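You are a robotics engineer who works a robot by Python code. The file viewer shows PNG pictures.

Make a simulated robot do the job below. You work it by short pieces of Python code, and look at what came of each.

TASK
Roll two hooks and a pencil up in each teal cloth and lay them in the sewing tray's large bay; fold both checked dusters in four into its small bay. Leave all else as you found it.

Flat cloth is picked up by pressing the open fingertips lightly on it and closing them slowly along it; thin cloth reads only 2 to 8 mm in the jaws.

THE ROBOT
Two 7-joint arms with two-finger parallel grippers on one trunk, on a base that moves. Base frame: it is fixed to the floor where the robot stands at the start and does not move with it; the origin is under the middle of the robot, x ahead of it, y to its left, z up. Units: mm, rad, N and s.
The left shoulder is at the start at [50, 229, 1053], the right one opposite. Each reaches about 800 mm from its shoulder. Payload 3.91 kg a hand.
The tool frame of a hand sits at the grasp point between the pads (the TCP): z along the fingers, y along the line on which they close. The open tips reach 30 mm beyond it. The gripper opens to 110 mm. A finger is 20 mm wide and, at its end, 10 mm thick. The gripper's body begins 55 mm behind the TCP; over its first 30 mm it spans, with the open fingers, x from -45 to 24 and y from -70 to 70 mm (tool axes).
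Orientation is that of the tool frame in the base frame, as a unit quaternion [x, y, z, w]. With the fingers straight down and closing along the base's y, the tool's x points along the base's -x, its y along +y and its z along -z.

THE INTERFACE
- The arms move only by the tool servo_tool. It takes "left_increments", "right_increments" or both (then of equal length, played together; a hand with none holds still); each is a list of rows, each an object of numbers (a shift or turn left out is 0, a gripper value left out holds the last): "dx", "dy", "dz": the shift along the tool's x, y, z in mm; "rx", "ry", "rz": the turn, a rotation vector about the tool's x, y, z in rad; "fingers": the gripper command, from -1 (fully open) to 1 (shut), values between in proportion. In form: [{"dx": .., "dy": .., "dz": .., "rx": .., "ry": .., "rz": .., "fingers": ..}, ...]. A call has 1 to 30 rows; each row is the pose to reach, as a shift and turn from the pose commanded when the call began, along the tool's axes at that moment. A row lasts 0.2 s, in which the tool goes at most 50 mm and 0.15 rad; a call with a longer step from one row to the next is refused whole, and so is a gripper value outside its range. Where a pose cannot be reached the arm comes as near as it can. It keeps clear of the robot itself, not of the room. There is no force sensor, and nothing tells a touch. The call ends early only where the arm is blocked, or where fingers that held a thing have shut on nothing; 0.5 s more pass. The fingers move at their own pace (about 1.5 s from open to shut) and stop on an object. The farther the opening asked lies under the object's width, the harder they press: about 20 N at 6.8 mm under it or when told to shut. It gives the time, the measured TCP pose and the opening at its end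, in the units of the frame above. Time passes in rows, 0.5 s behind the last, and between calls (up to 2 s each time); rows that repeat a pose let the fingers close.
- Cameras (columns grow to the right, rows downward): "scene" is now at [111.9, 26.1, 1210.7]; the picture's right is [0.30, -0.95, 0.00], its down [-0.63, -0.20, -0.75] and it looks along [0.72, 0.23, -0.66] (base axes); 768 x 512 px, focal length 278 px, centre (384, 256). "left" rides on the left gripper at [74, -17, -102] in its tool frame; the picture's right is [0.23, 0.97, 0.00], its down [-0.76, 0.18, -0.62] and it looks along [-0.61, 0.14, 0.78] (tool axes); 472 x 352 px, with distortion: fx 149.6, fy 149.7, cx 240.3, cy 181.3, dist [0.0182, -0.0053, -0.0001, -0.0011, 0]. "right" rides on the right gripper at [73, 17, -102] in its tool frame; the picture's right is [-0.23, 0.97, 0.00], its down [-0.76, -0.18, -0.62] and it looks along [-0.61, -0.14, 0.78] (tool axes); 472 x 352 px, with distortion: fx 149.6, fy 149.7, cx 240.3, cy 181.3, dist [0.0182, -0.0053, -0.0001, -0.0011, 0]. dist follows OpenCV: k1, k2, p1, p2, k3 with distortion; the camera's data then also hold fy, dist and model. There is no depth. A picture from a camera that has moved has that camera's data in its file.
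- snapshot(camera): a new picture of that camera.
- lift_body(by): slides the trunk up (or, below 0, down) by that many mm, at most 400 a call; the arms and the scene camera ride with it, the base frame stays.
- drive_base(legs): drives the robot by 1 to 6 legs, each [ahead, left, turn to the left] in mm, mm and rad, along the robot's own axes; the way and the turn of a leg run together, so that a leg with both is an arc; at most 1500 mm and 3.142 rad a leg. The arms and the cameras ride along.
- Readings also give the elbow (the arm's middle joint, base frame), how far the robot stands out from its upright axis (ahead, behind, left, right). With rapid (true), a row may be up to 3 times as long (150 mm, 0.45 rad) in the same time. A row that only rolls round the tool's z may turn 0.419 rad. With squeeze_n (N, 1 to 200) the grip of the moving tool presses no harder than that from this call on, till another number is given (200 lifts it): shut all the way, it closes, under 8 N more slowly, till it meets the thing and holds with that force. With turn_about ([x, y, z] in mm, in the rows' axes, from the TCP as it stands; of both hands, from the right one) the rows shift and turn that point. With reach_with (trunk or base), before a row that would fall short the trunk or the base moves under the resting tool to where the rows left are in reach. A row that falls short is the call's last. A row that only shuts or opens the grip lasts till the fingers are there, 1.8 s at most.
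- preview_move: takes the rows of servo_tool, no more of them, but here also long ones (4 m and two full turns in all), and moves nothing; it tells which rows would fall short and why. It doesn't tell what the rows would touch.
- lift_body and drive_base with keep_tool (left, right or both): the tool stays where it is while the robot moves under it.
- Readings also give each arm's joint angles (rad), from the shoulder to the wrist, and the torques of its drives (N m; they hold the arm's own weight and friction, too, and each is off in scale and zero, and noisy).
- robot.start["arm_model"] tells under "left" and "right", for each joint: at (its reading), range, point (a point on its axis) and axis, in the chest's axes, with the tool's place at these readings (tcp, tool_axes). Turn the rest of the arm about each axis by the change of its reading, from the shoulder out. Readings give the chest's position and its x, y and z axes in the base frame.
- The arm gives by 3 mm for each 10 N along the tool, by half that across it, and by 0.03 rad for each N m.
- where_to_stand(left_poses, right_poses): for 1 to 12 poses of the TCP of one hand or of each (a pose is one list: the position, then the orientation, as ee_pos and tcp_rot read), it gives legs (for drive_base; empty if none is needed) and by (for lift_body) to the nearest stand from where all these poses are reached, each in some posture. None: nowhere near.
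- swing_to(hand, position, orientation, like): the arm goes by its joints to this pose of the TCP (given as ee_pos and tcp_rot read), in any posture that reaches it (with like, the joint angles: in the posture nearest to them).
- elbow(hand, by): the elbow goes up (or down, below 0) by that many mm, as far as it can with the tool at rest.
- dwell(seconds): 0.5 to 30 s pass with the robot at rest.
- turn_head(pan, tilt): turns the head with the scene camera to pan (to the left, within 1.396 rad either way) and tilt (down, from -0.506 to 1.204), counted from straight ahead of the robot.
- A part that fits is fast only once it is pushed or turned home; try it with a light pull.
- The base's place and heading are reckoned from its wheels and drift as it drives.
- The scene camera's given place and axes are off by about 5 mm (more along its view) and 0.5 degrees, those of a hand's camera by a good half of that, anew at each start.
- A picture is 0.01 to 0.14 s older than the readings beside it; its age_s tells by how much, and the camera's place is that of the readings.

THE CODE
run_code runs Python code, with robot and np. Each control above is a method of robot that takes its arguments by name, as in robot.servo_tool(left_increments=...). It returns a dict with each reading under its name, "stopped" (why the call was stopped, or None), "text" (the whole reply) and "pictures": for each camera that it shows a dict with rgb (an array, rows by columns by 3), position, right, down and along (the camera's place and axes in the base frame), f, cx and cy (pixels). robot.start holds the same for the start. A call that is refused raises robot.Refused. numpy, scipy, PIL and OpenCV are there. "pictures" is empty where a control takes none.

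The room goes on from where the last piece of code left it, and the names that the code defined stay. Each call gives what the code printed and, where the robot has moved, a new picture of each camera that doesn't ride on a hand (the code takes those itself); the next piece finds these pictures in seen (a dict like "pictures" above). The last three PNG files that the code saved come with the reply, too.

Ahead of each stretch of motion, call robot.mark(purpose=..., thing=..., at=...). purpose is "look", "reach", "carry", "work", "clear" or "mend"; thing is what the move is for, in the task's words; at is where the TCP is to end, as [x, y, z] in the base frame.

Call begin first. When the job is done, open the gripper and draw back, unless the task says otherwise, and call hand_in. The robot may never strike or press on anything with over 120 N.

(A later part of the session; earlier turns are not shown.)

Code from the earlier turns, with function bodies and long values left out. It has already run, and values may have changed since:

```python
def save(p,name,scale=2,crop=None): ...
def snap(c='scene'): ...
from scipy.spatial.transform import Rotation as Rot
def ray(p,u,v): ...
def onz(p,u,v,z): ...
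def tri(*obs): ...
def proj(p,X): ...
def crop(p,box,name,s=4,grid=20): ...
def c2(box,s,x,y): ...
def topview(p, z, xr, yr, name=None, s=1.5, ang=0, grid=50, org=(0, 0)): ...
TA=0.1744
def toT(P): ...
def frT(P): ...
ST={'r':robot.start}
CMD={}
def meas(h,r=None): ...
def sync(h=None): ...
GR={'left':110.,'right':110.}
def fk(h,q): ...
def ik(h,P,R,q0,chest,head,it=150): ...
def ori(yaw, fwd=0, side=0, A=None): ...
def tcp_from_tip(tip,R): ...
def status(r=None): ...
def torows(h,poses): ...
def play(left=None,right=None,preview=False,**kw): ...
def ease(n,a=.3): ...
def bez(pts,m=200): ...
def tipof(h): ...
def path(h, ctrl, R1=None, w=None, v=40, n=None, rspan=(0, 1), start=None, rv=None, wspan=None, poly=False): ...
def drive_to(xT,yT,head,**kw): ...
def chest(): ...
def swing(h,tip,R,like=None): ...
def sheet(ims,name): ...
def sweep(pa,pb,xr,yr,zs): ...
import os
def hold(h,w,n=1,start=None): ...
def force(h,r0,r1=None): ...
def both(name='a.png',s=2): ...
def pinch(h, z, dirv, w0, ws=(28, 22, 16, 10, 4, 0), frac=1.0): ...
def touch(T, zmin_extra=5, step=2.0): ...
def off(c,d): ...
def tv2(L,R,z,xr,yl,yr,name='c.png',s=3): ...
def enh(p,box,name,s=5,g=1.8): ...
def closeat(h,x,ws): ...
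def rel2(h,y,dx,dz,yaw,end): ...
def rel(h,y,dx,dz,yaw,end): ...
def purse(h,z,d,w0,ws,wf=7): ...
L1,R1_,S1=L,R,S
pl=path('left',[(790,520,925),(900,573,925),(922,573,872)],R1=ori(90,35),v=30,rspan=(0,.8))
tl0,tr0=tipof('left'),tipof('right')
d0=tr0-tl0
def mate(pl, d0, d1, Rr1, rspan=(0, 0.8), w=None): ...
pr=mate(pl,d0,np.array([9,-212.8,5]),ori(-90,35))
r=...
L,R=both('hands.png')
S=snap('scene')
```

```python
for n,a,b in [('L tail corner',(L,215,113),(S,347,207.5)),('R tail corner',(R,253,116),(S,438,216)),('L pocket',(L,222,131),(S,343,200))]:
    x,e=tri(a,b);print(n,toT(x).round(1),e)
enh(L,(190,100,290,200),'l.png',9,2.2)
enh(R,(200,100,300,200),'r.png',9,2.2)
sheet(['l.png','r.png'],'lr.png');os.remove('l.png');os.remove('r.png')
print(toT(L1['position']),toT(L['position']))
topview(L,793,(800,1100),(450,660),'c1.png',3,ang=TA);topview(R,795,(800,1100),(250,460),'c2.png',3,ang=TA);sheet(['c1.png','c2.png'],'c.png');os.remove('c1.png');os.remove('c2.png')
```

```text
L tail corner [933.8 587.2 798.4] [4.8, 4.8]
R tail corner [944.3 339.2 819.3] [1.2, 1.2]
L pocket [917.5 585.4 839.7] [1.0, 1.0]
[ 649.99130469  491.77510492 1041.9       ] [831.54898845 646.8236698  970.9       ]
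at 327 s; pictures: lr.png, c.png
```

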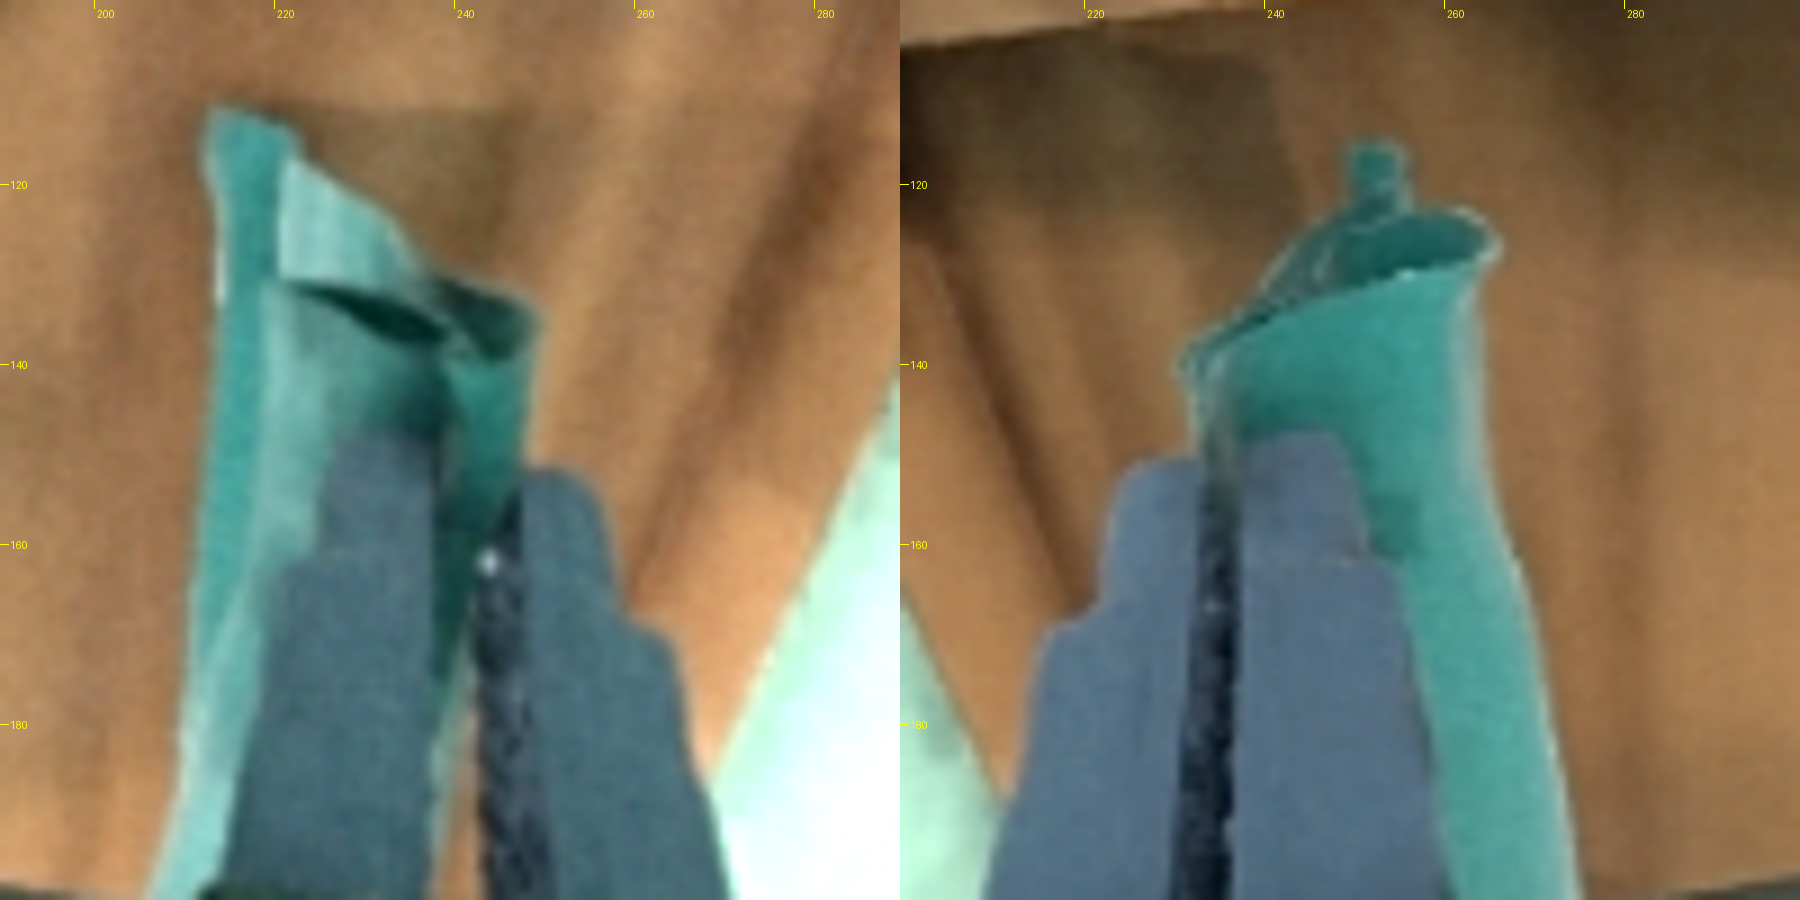

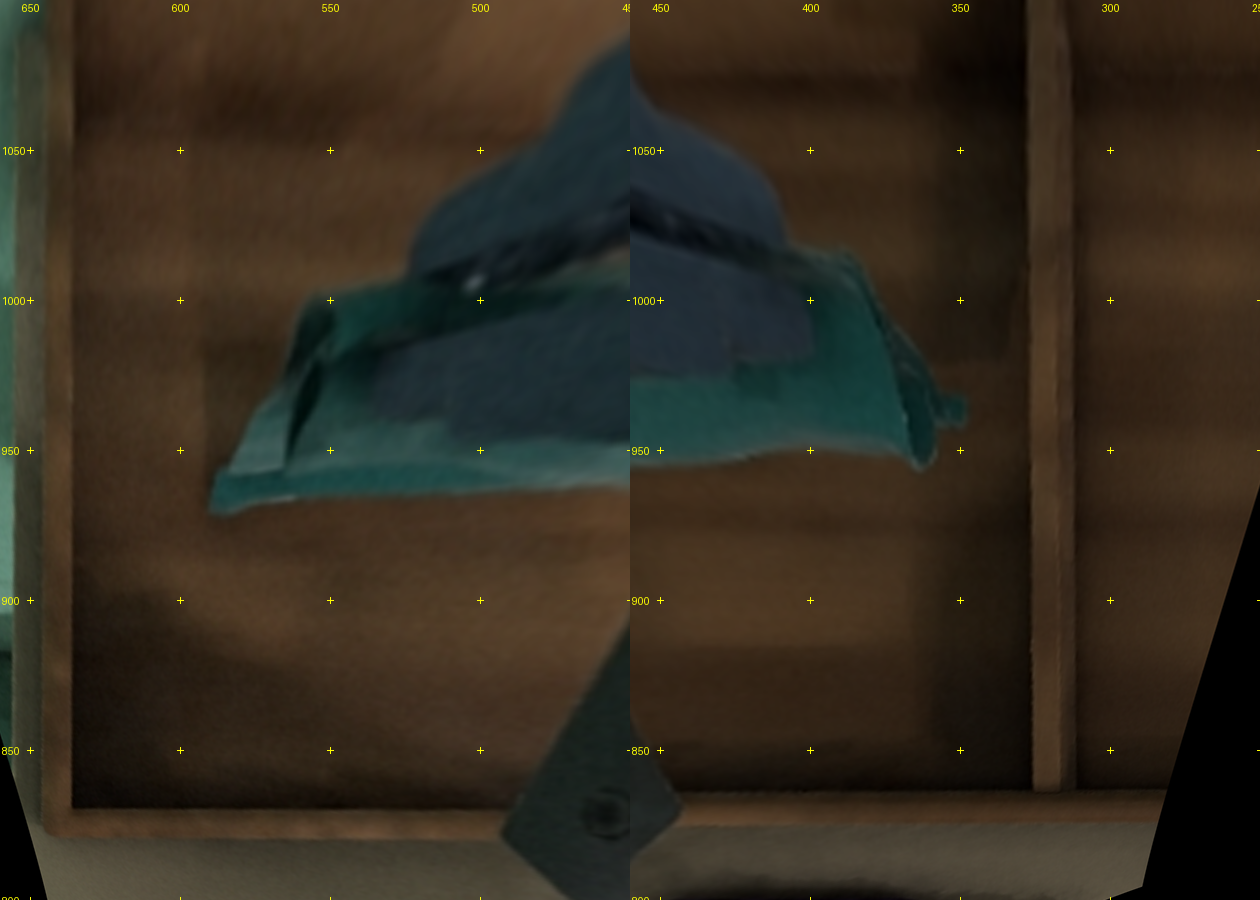

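```python
c=[(926,573,856),(946,573,839),(970,573,823)]
pl=path('left',c,v=14,poly=True);pr=path('right',off(c,(9,-212.5,3)),n=len(pl),poly=True)
play(left=pl,right=pr)
status()
L,R=both('hands.png')
enh(L,(170,100,290,200),'l.png',8,2.4)
enh(R,(190,100,310,200),'r.png',8,2.4)
sheet(['l.png','r.png'],'lr.png');os.remove('l.png');os.remove('r.png')
S=snap('scene');enh(S,(300,150,480,250),'s.png',7,2.0)
```

```text
left tipT [969.9 573.  823.2] w 7.5 err [-0.1  0.1  0.2] 0.004 q [ 1.32  0.3  -1.57  0.8   1.16 -0.8  -1.07] tq [24.16, 1.02, 4.44, 0.79, -0.31, 0.61, 0.19]
right tipT [978.6 361.4 825.6] w 2.8 err [-0.4  0.8 -0.4] 0.005 q [ 1.34  0.05 -1.62  0.77  0.9  -1.02 -0.46] tq [18.72, -0.3, 3.73, 0.45, -0.78, 0.32, 0.08]
t 328.6 stopped None base [215.0, 350.4, 0.336] chest [214.3, 350.5, 1144.1] out [750.0, 300.0, 360.0, 300.0]
at 329 s; pictures: scene, hands.png, lr.png, s.png
```

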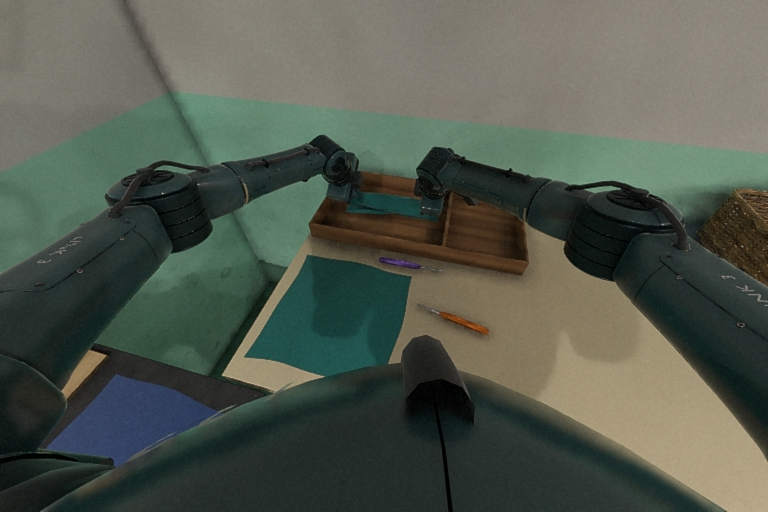

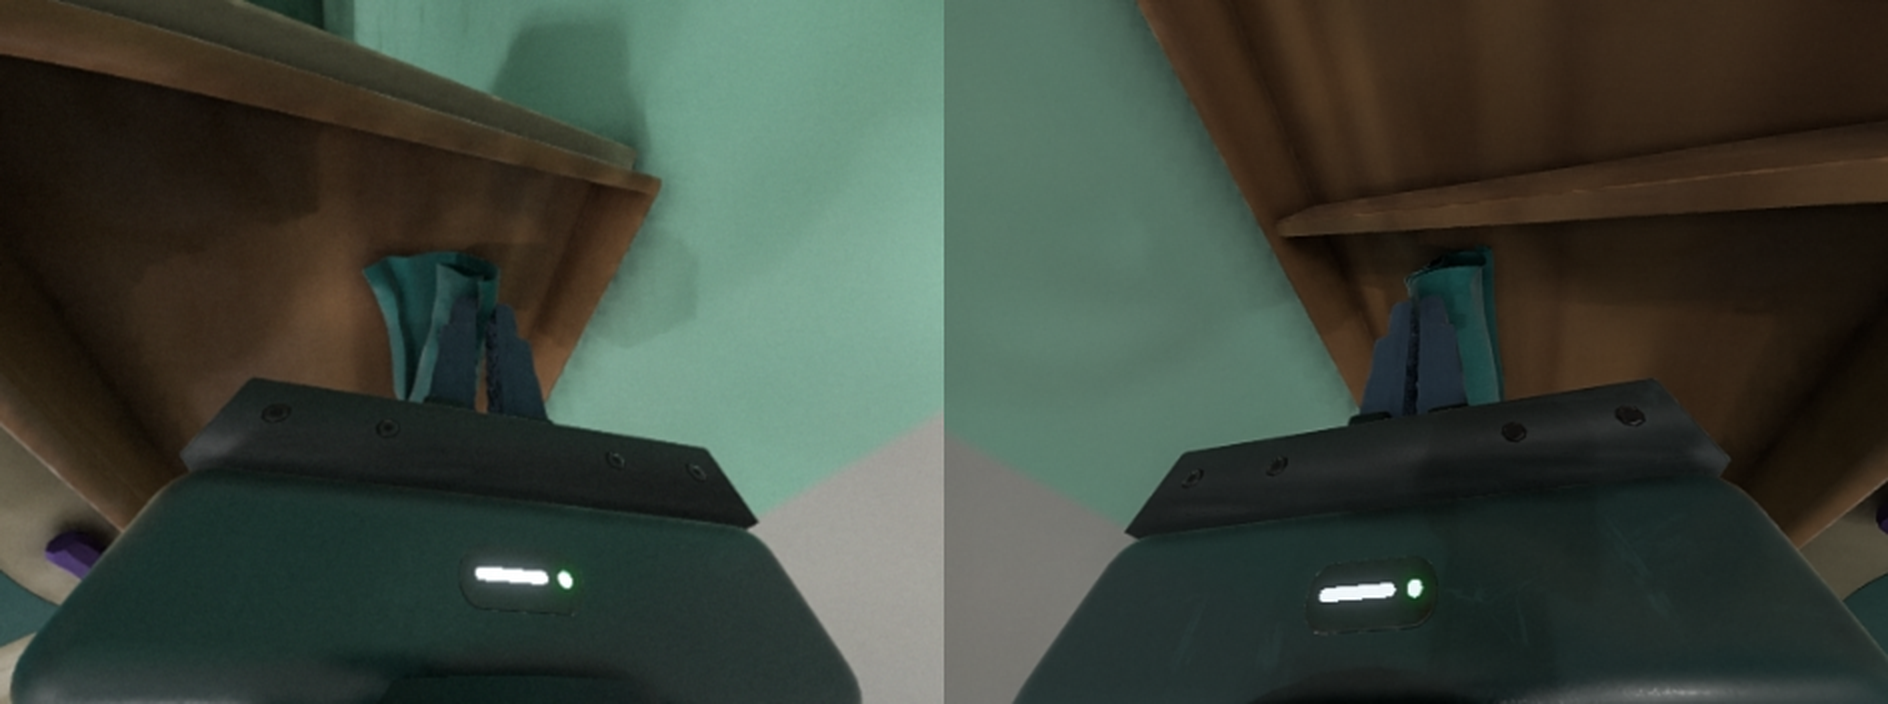

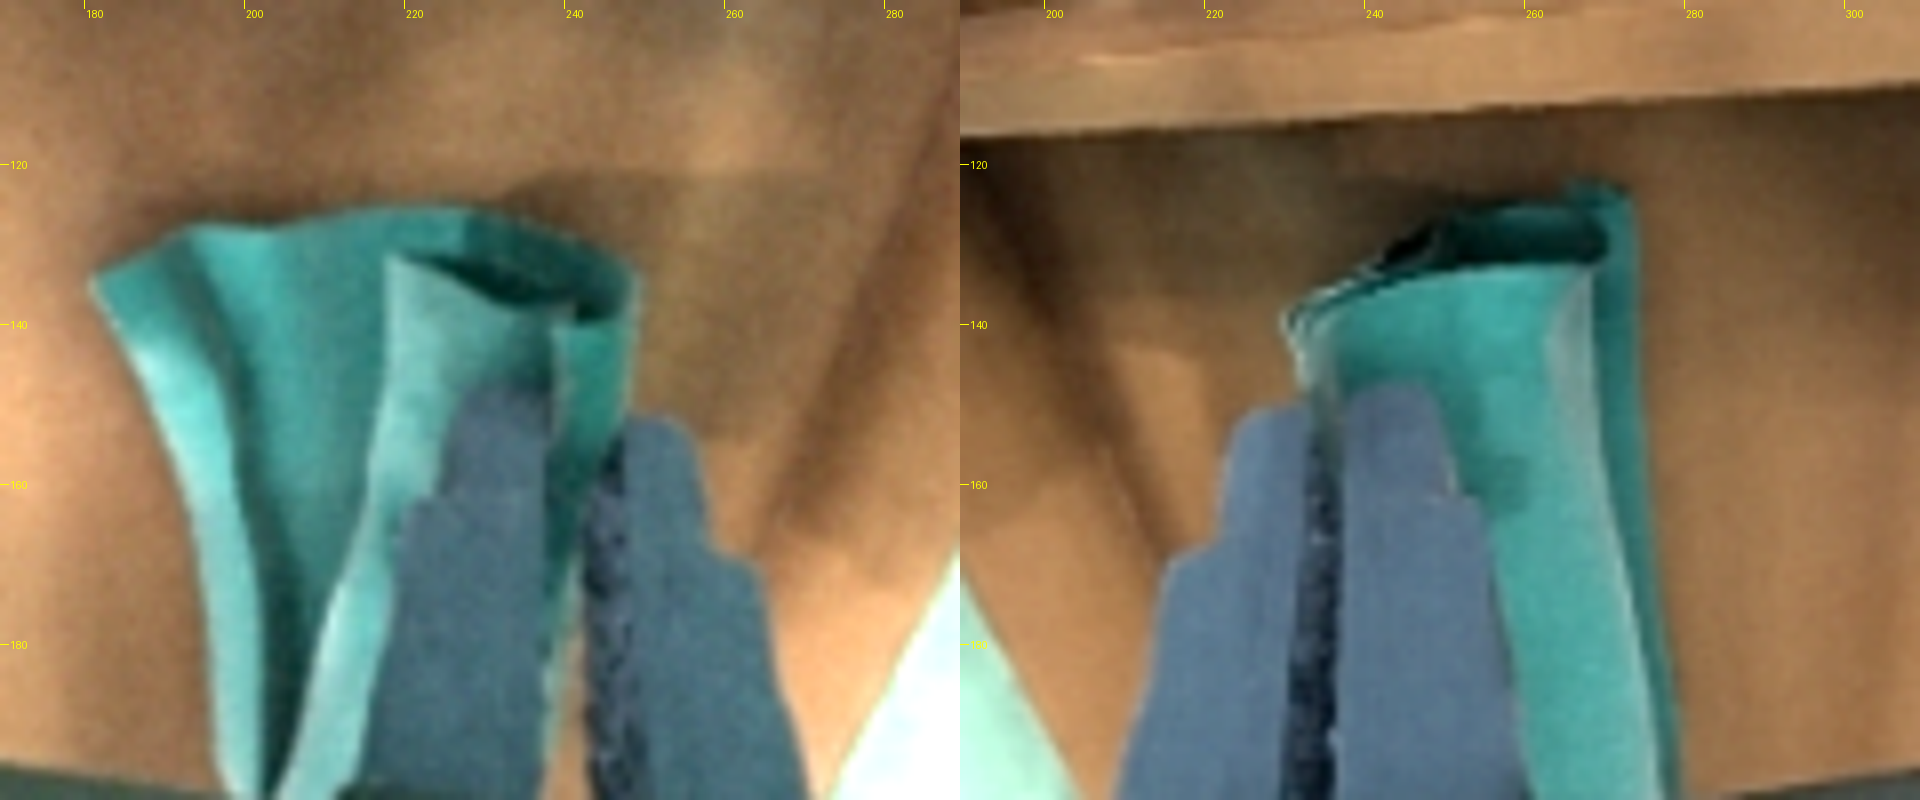

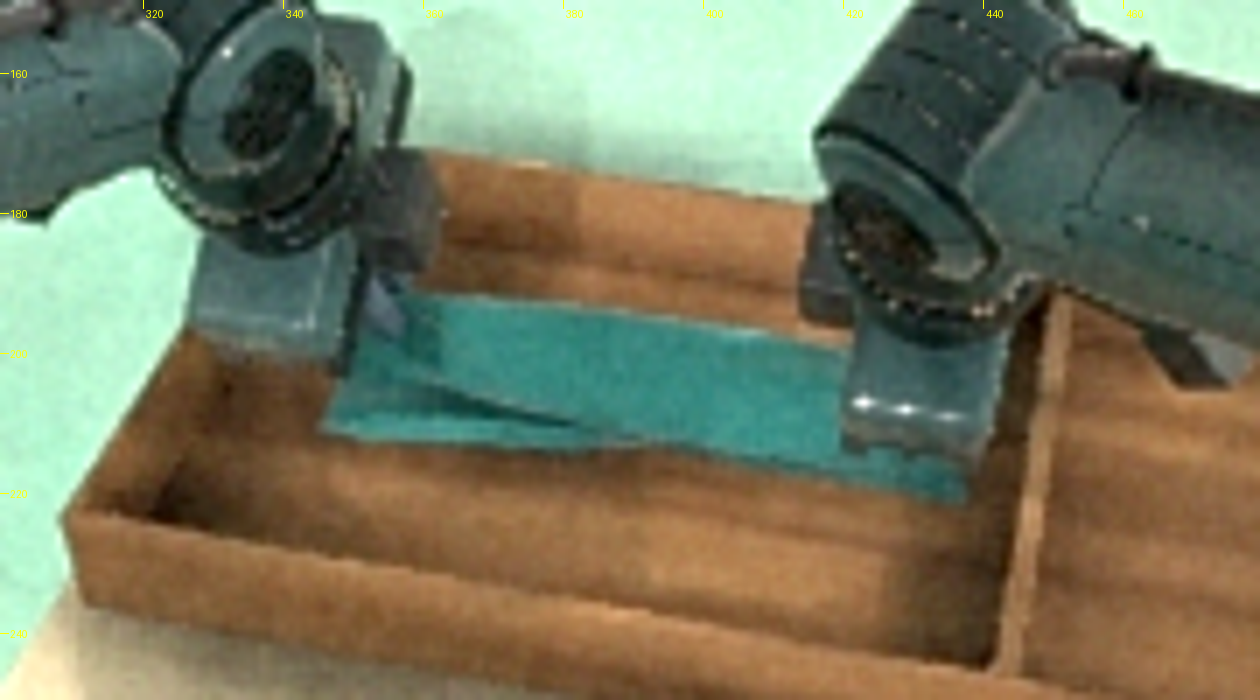

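```python
c=[(958,573,821),(946,573,814),(938,573,805)]
pl=path('left',c,v=10,poly=True);pr=path('right',off(c,(10,-212,2.5)),n=len(pl),poly=True)
play(left=pl,right=pr)
status()
L0,R0=snap('left'),snap('right')
robot.mark(purpose='clear',thing='rolled teal cloth',at=frT([860,560,920]).round().tolist())
a=path('left',[(938,573,808)],w=19,wspan=(0,1),n=2);b=path('right',[(948,361,810.5)],w=16,wspan=(0,1),n=2)
a+=path('left',[(925,573,830),(895,570,885),(860,560,890)],R1=ori(90,25),start=a[-1],v=22,rspan=(.4,1))
b+=path('right',[(935,361,832),(905,361,887),(870,350,892)],R1=ori(-90,25),start=b[-1],n=len(a)-2,rspan=(.4,1))
play(left=a,right=b,squeeze_n=200)
status()
L,R=both('hands.png')
enh(L,(210,90,350,220),'l.png',7,2.4)
enh(R,(130,90,270,220),'r.png',7,2.4)
sheet(['l.png','r.png'],'lr.png');os.remove('l.png');os.remove('r.png')
S=snap('scene');enh(S,(300,150,480,250),'s.png',7,2.0)
```

```text
left tipT [937.8 573.3 805.1] w 7.2 err [-0.2  0.5  0. ] 0.006 q [ 1.29  0.41 -1.6   1.03  1.04 -0.8  -0.9 ] tq [22.9, 0.72, 5.07, -0.06, -0.27, 0.38, 0.06]
right tipT [947.9 361.3 807.3] w 2.8 err [-0.2  0.2 -0.3] 0.004 q [ 1.31  0.12 -1.65  0.96  0.82 -1.06 -0.32] tq [17.02, -0.75, 4.88, -0.19, -0.61, 0.26, 0.03]
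t 330.2 stopped None base [215.0, 350.5, 0.336] chest [214.3, 350.4, 1144.1] out [710.0, 300.0, 400.0, 310.0]
left tipT [859.5 560.4 889.8] w 19.0 err [-0.5  0.4 -0.2] 0.001 q [ 1.47  0.58 -1.59  1.44  1.2  -1.16 -0.8 ] tq [21.15, 0.08, 6.38, 0.01, -0.23, 0.47, 0.05]
right tipT [869.3 350.7 892.9] w 15.8 err [-0.7  0.7  0.9] 0.007 q [ 1.46  0.28 -1.57  1.38  1.05 -1.4  -0.27] tq [15.46, -1.49, 6.45, -0.02, -0.45, 0.45, 0.01]
t 332.5 stopped None base [215.0, 350.4, 0.336] chest [214.2, 350.4, 1142.8] out [640.0, 300.0, 450.0, 360.0]
at 332 s; pictures: scene, hands.png, lr.png, s.png
```

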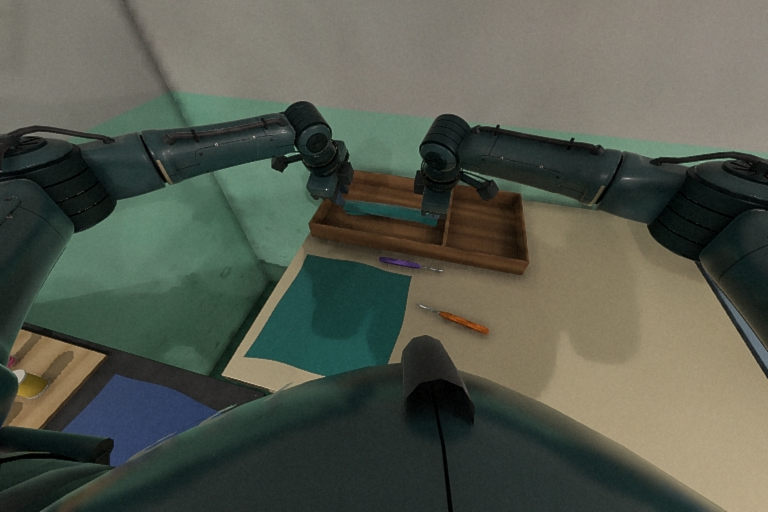

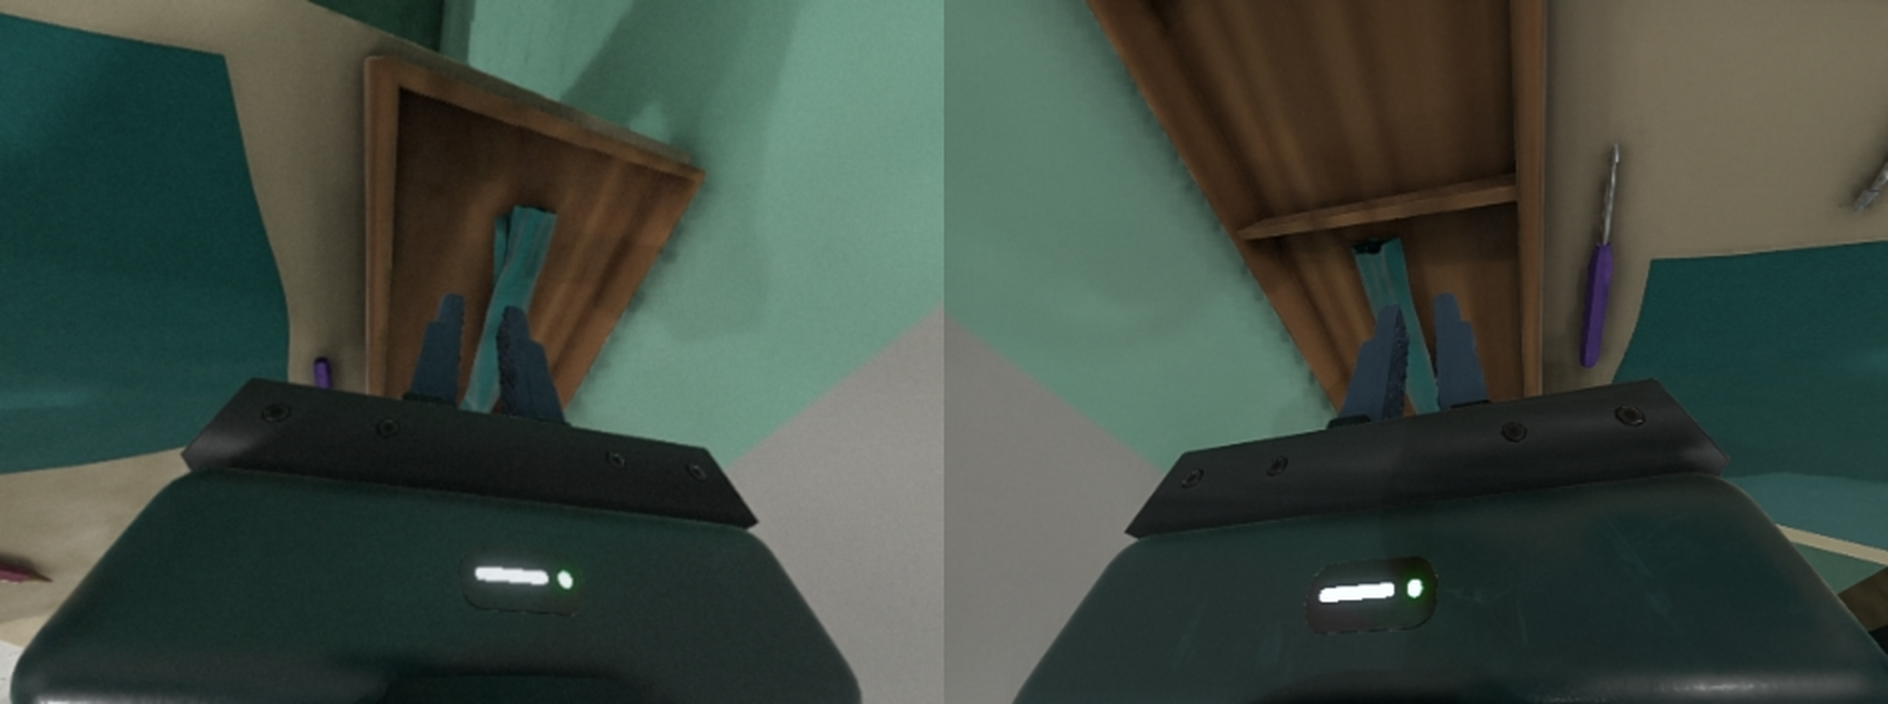

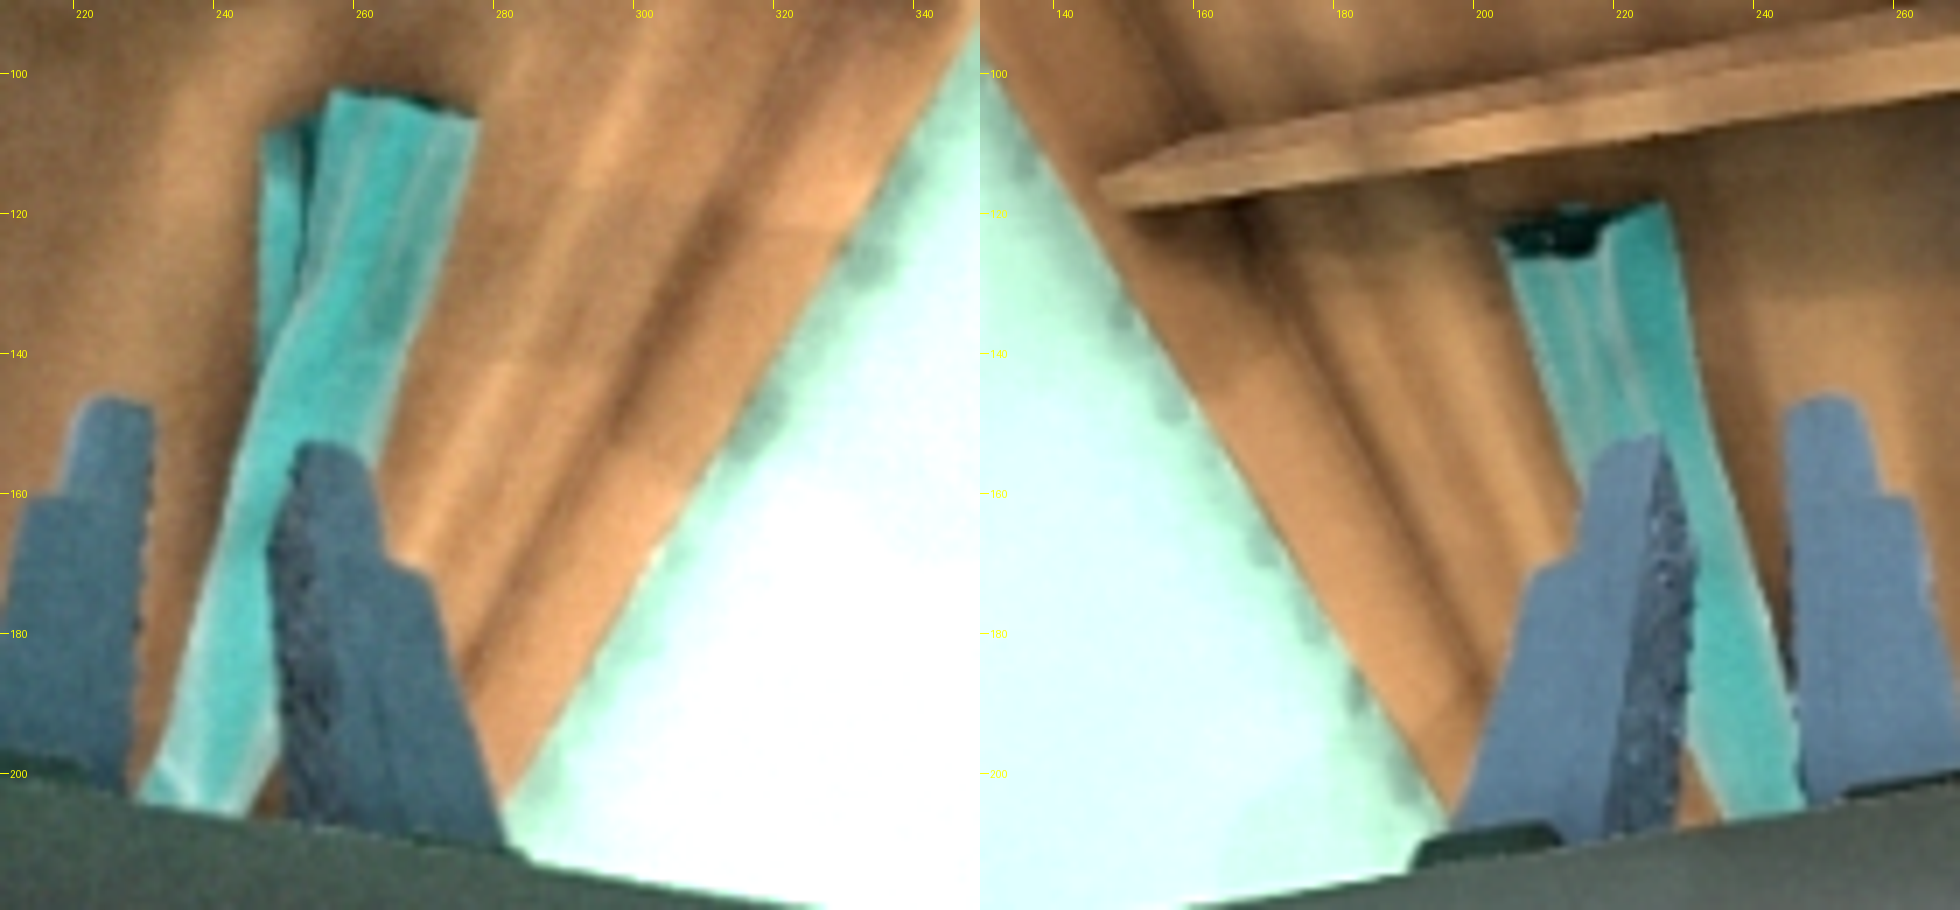

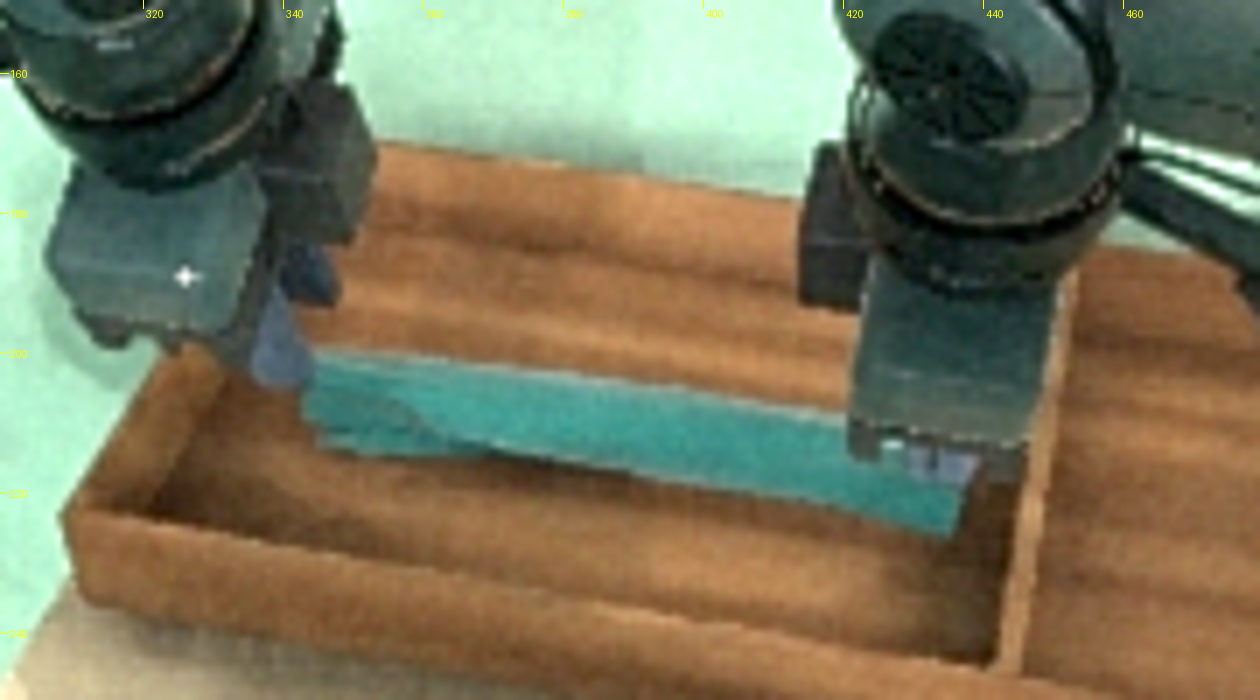

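```python
topview(S,787,(450,850),(150,680),'t1.png',2.5,ang=TA,grid=20)
topview(L,787,(450,850),(330,680),'c1.png',2.5,ang=TA,grid=20);topview(R,793,(450,850),(200,520),'c2.png',2.5,ang=TA,grid=20);sheet(['c1.png','c2.png'],'c.png');os.remove('c1.png');os.remove('c2.png')
topview(L,805,(880,1020),(450,640),'c1.png',4,ang=TA,grid=20);topview(R,807,(880,1020),(300,490),'c2.png',4,ang=TA,grid=20);sheet(['c1.png','c2.png'],'c3.png');os.remove('c1.png');os.remove('c2.png')
```

```text
at 332 s; pictures: t1.png, c.png, c3.png
```

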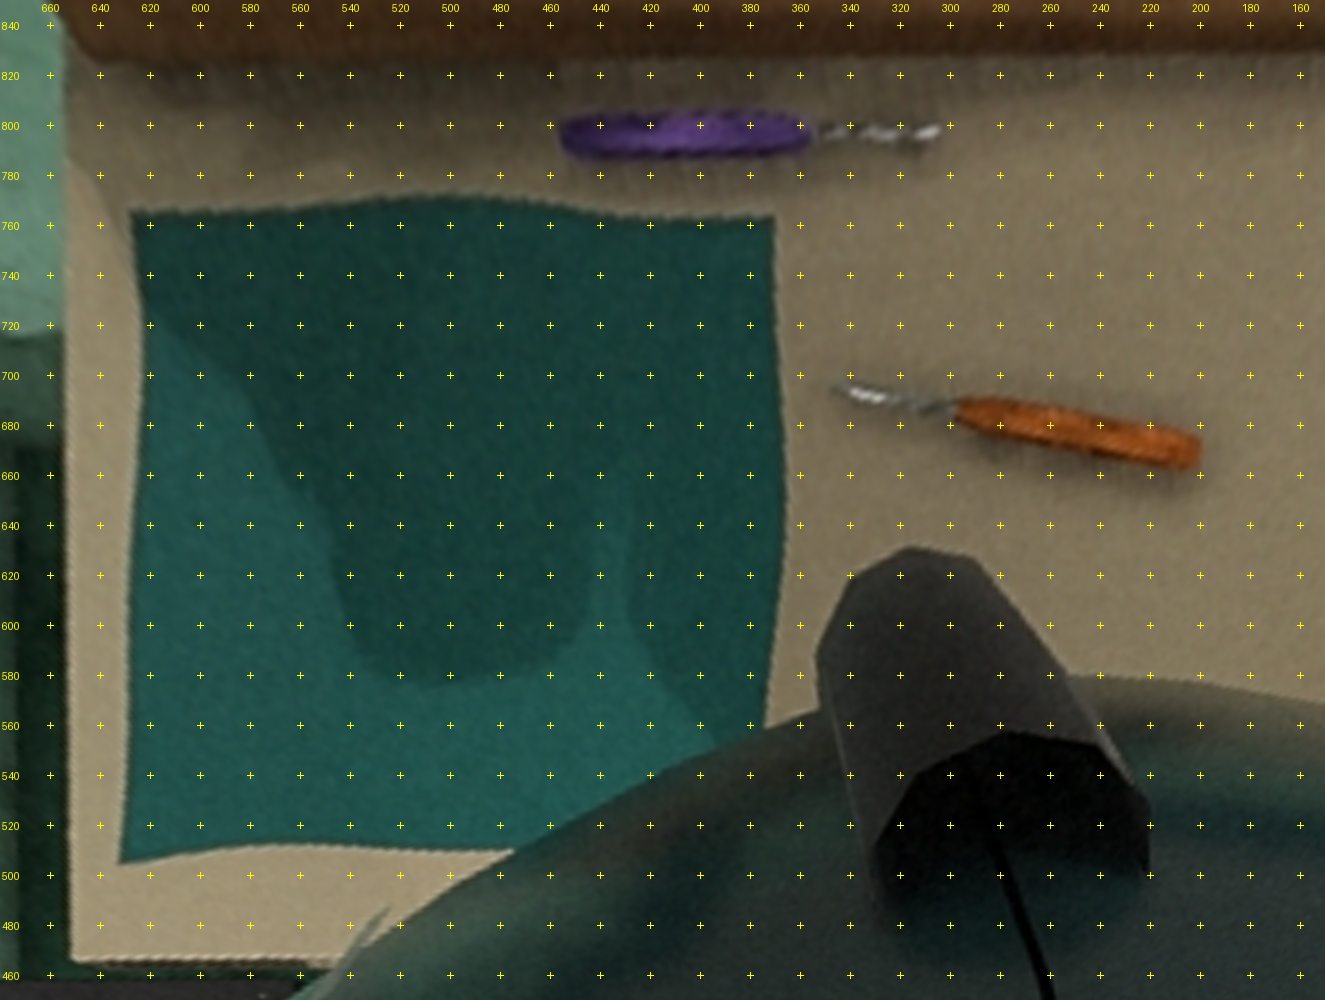

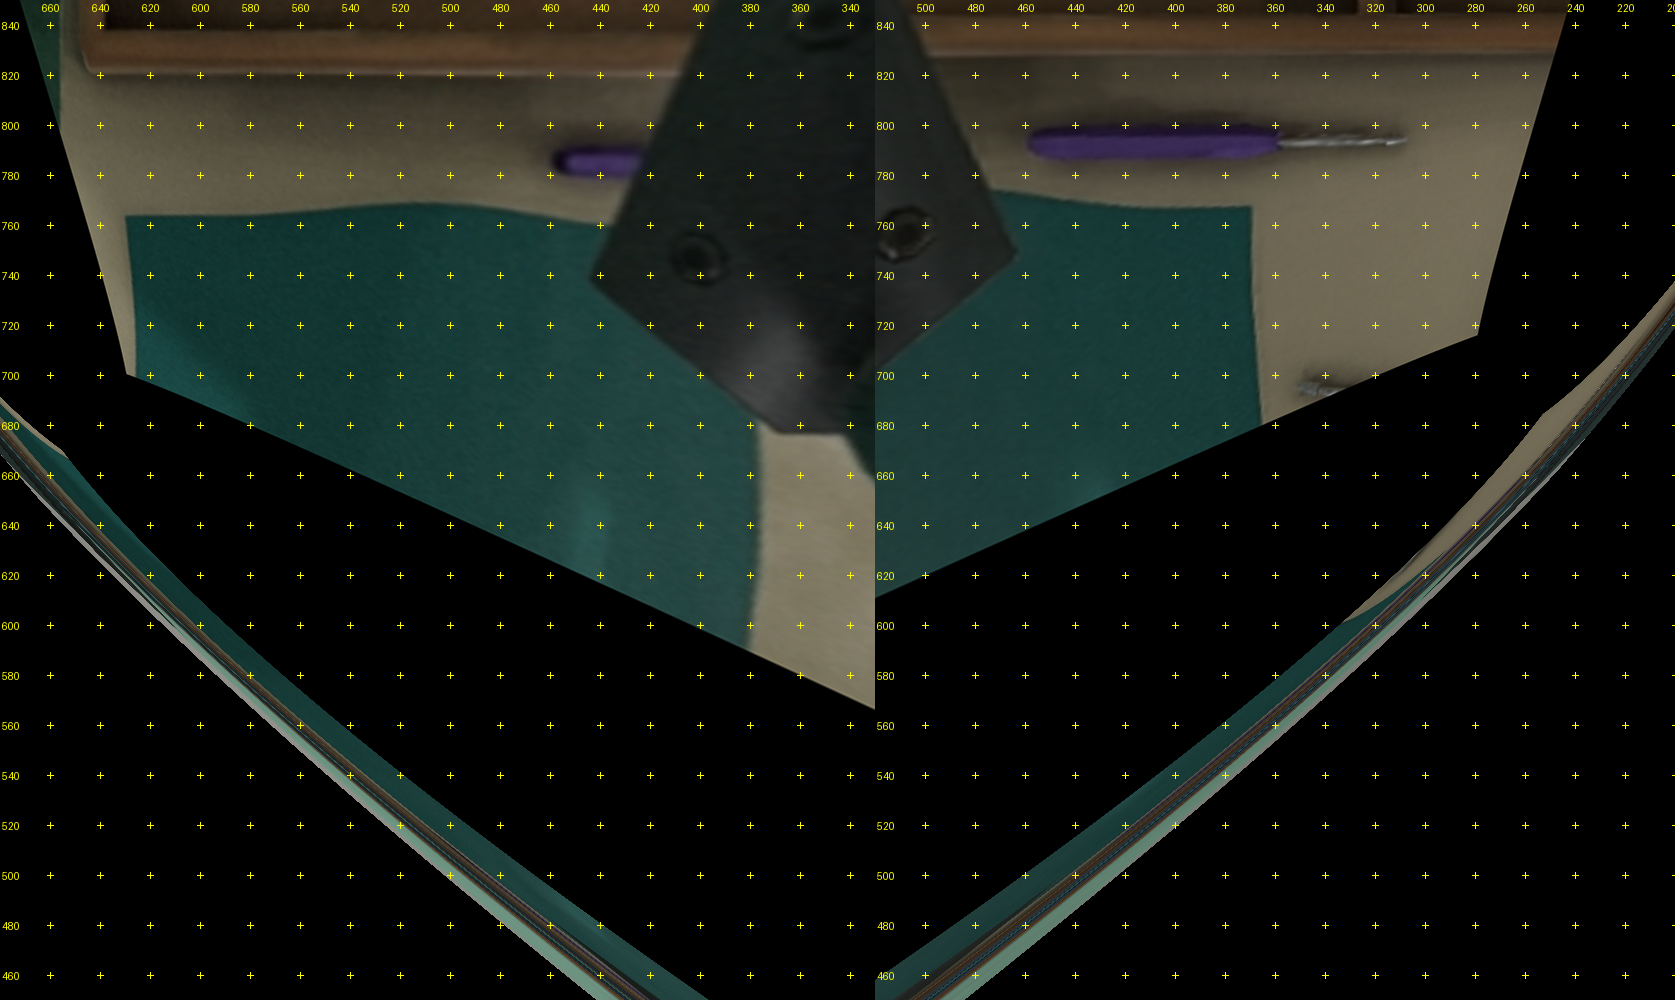

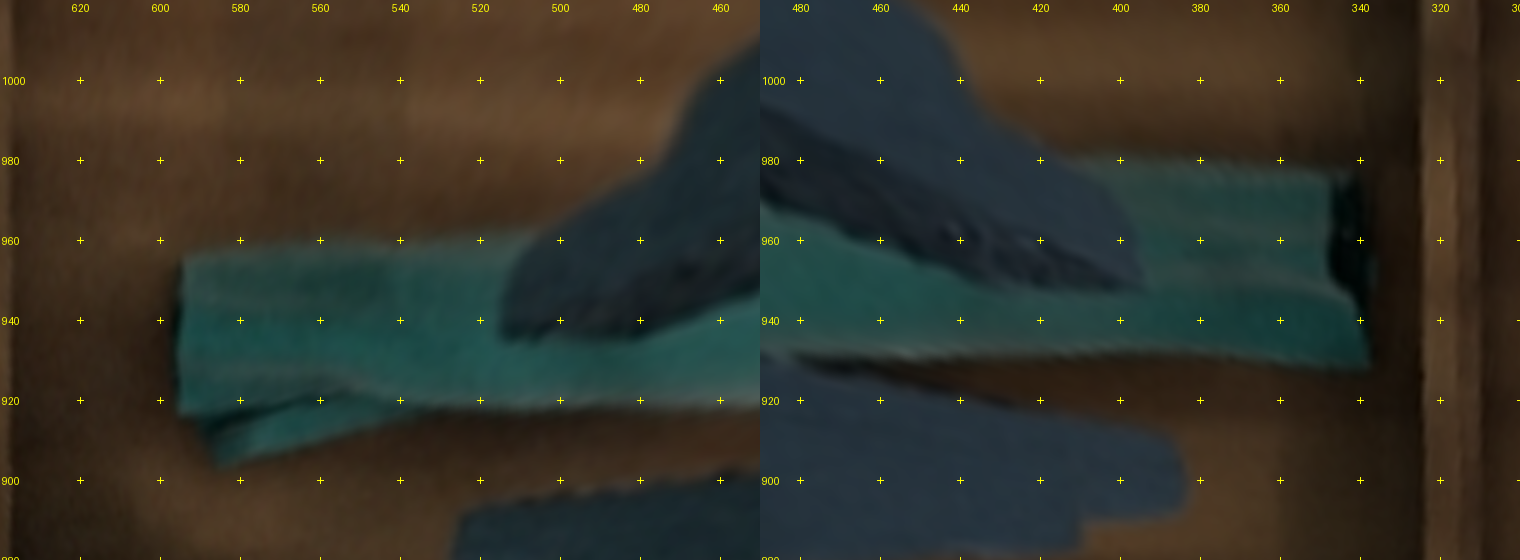

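```python
robot.mark(purpose='reach',thing='purple hook, orange hook',at=frT([782,415,815]).round().tolist())
a=path('left',[(800,480,885),(784,416,870),(783,416,828)],R1=ori(90,8),w=21,v=30)
b=path('right',[(760,270,885),(682,262,870),(681,262,828)],R1=ori(-100),w=26,n=len(a))
r=play(left=a,right=b,preview=True)
if 'every row' in r['text']: play(left=a,right=b)
status()
L,R=both('hands.png')
topview(L,791,(740,840),(330,490),'c1.png',5,ang=TA,grid=20);topview(R,793,(640,740),(180,340),'c2.png',5,ang=TA,grid=20);sheet(['c1.png','c2.png'],'c.png');os.remove('c1.png');os.remove('c2.png')
```

```text
every row is in reach
left tipT [783.1 416.4 827.6] w 22.0 err [ 0.   0.4 -0.4] 0.002 q [ 1.4   0.27 -1.64  1.39  1.31 -1.36 -0.57] tq [19.94, -0.81, 5.93, 1.73, -0.12, 0.25, 0.13]
right tipT [680.  262.3 828. ] w 25.8 err [-0.9  0.3  0. ] 0.004 q [ 1.28  0.63 -1.54  1.94  1.3  -1.52  0.08] tq [12.87, -0.78, 6.08, 1.11, 0.02, 0.22, -0.02]
t 334.5 stopped None base [215.0, 350.5, 0.336] chest [214.2, 350.4, 1142.5] out [570.0, 300.0, 350.0, 460.0]
at 334 s; pictures: scene, hands.png, c.png
```

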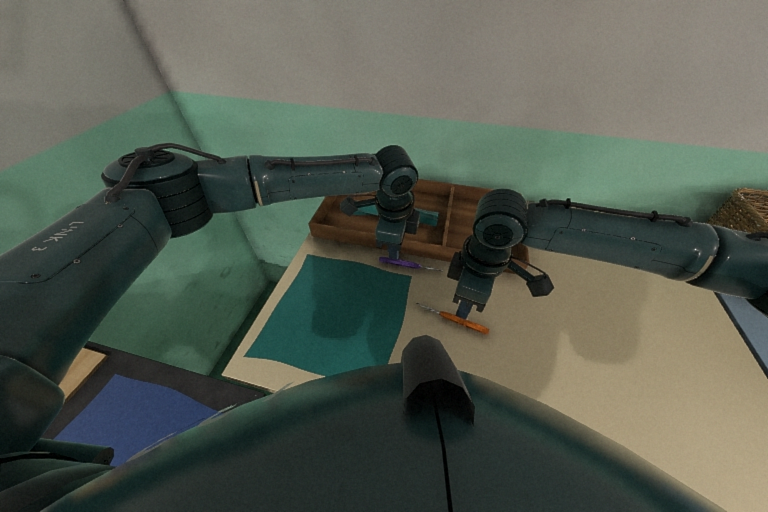

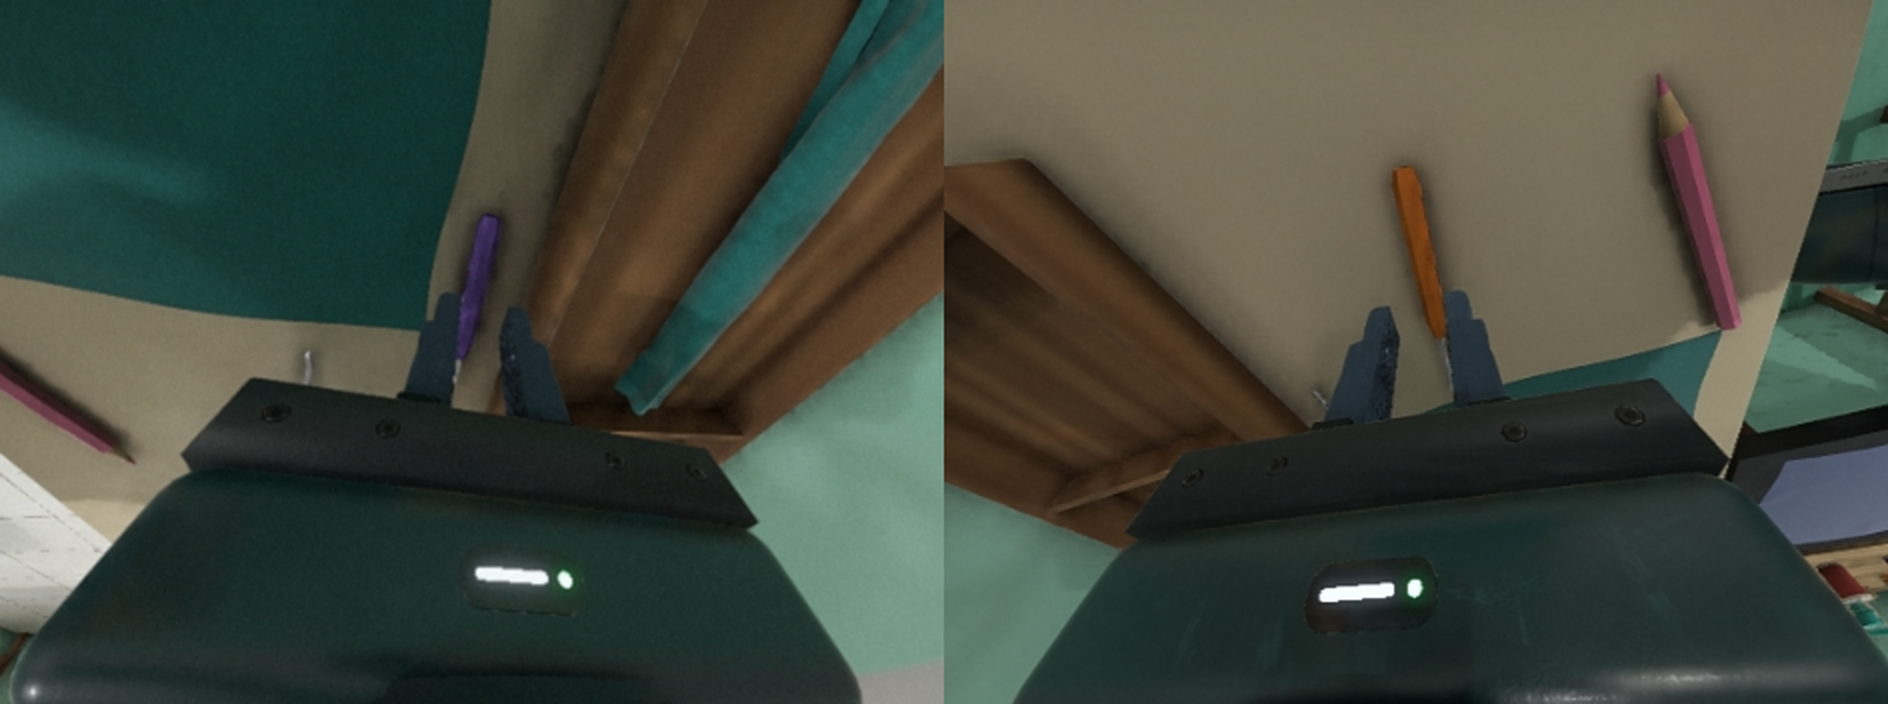

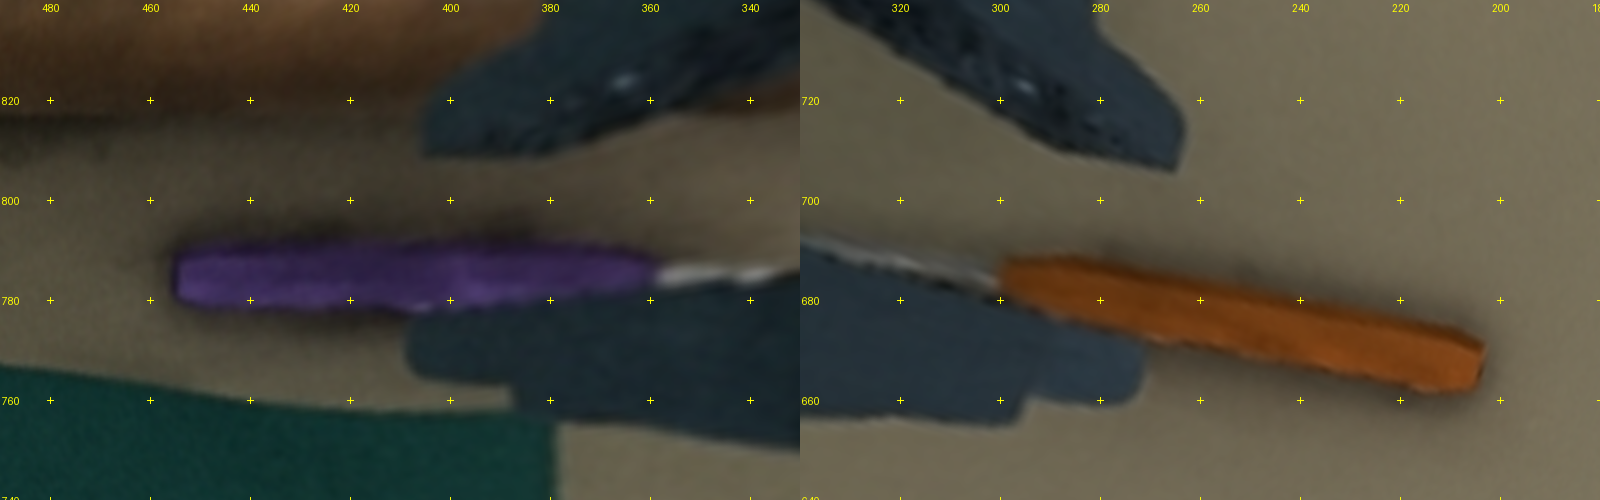

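```python
a=path('left',[(784.5,416,810),(785,416,783.5)],w=21,n=5);b=path('right',[(677.5,262,815),(677.5,262,784.5)],w=24,n=5)
play(left=a,right=b)
play(left=hold('left',4,1),right=hold('right',4,1),squeeze_n=10)
status()
ok=9<ST['r']['left_grip_width']<16 and 9<ST['r']['right_grip_width']<16
if ok:
    robot.mark(purpose='carry',thing='purple hook',at=frT([698,532,816]).round().tolist())
    a=path('left',[(782,416,845),(705,520,855),(698,532,830),(698,532,786.5)],R1=ori(90),v=28,rspan=(.15,.8))
    b=path('right',[(677,262,840),(676,300,848)],R1=ori(-90),n=len(a))
    play(left=a,right=b)
    robot.mark(purpose='carry',thing='orange hook',at=frT([680,482,818]).round().tolist())
    a=hold('left',19,1)
    a+=path('left',[(698,532,850),(730,640,860),(748,655,850)],w=26,wspan=(.3,.8),start=a[-1],v=34)
    b=hold('right',GR['right'],4)
    b+=path('right',[(679,440,858),(679,482,850),(679,482,818)],start=b[-1],v=28)
    play(left=a,right=b)
status()
R=snap('right');topview(R,795,(630,780),(380,600),'c1.png',6,ang=TA,grid=20)
S=snap('scene');topview(S,793,(600,790),(340,660),'t.png',4,ang=TA,grid=20);
```

```text
left tipT [784.9 416.2 783.4] w 13.0 err [-0.2  0.3 -0.1] 0.005 q [ 1.32  0.24 -1.66  1.32  1.25 -1.28 -0.59] tq [19.91, -1.42, 5.81, 1.13, -0.11, 0.0, 0.14]
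right tipT [677.4 262.2 784.5] w 13.2 err [-0.   0.2  0. ] 0.003 q [ 1.21  0.61 -1.59  1.89  1.22 -1.45  0.07] tq [12.11, -0.07, 5.9, 2.0, -0.05, 0.29, 0.07]
t 336.9 stopped None base [215.0, 350.5, 0.336] chest [214.2, 350.3, 1142.5] out [570.0, 300.0, 350.0, 450.0]
left tipT [747.8 655.1 850. ] w 26.0 err [-0.3  0.2  0. ] 0.004 q [ 1.45  0.8  -1.62  1.46  1.5  -1.42 -1.06] tq [18.46, 0.67, 5.83, 0.55, -0.02, 0.07, 0.04]
right tipT [678.8 482.7 818.3] w 13.2 err [-0.3  0.6  0.3] 0.003 q [ 1.31 -0.09 -1.57  1.25  1.31 -1.51 -0.05] tq [14.2, -2.39, 5.88, 1.13, -0.11, 0.42, 0.01]
t 342.9 stopped None base [215.0, 350.4, 0.336] chest [214.4, 350.4, 1142.1] out [580.0, 300.0, 500.0, 300.0]
at 343 s; pictures: scene, c1.png, t.png
```

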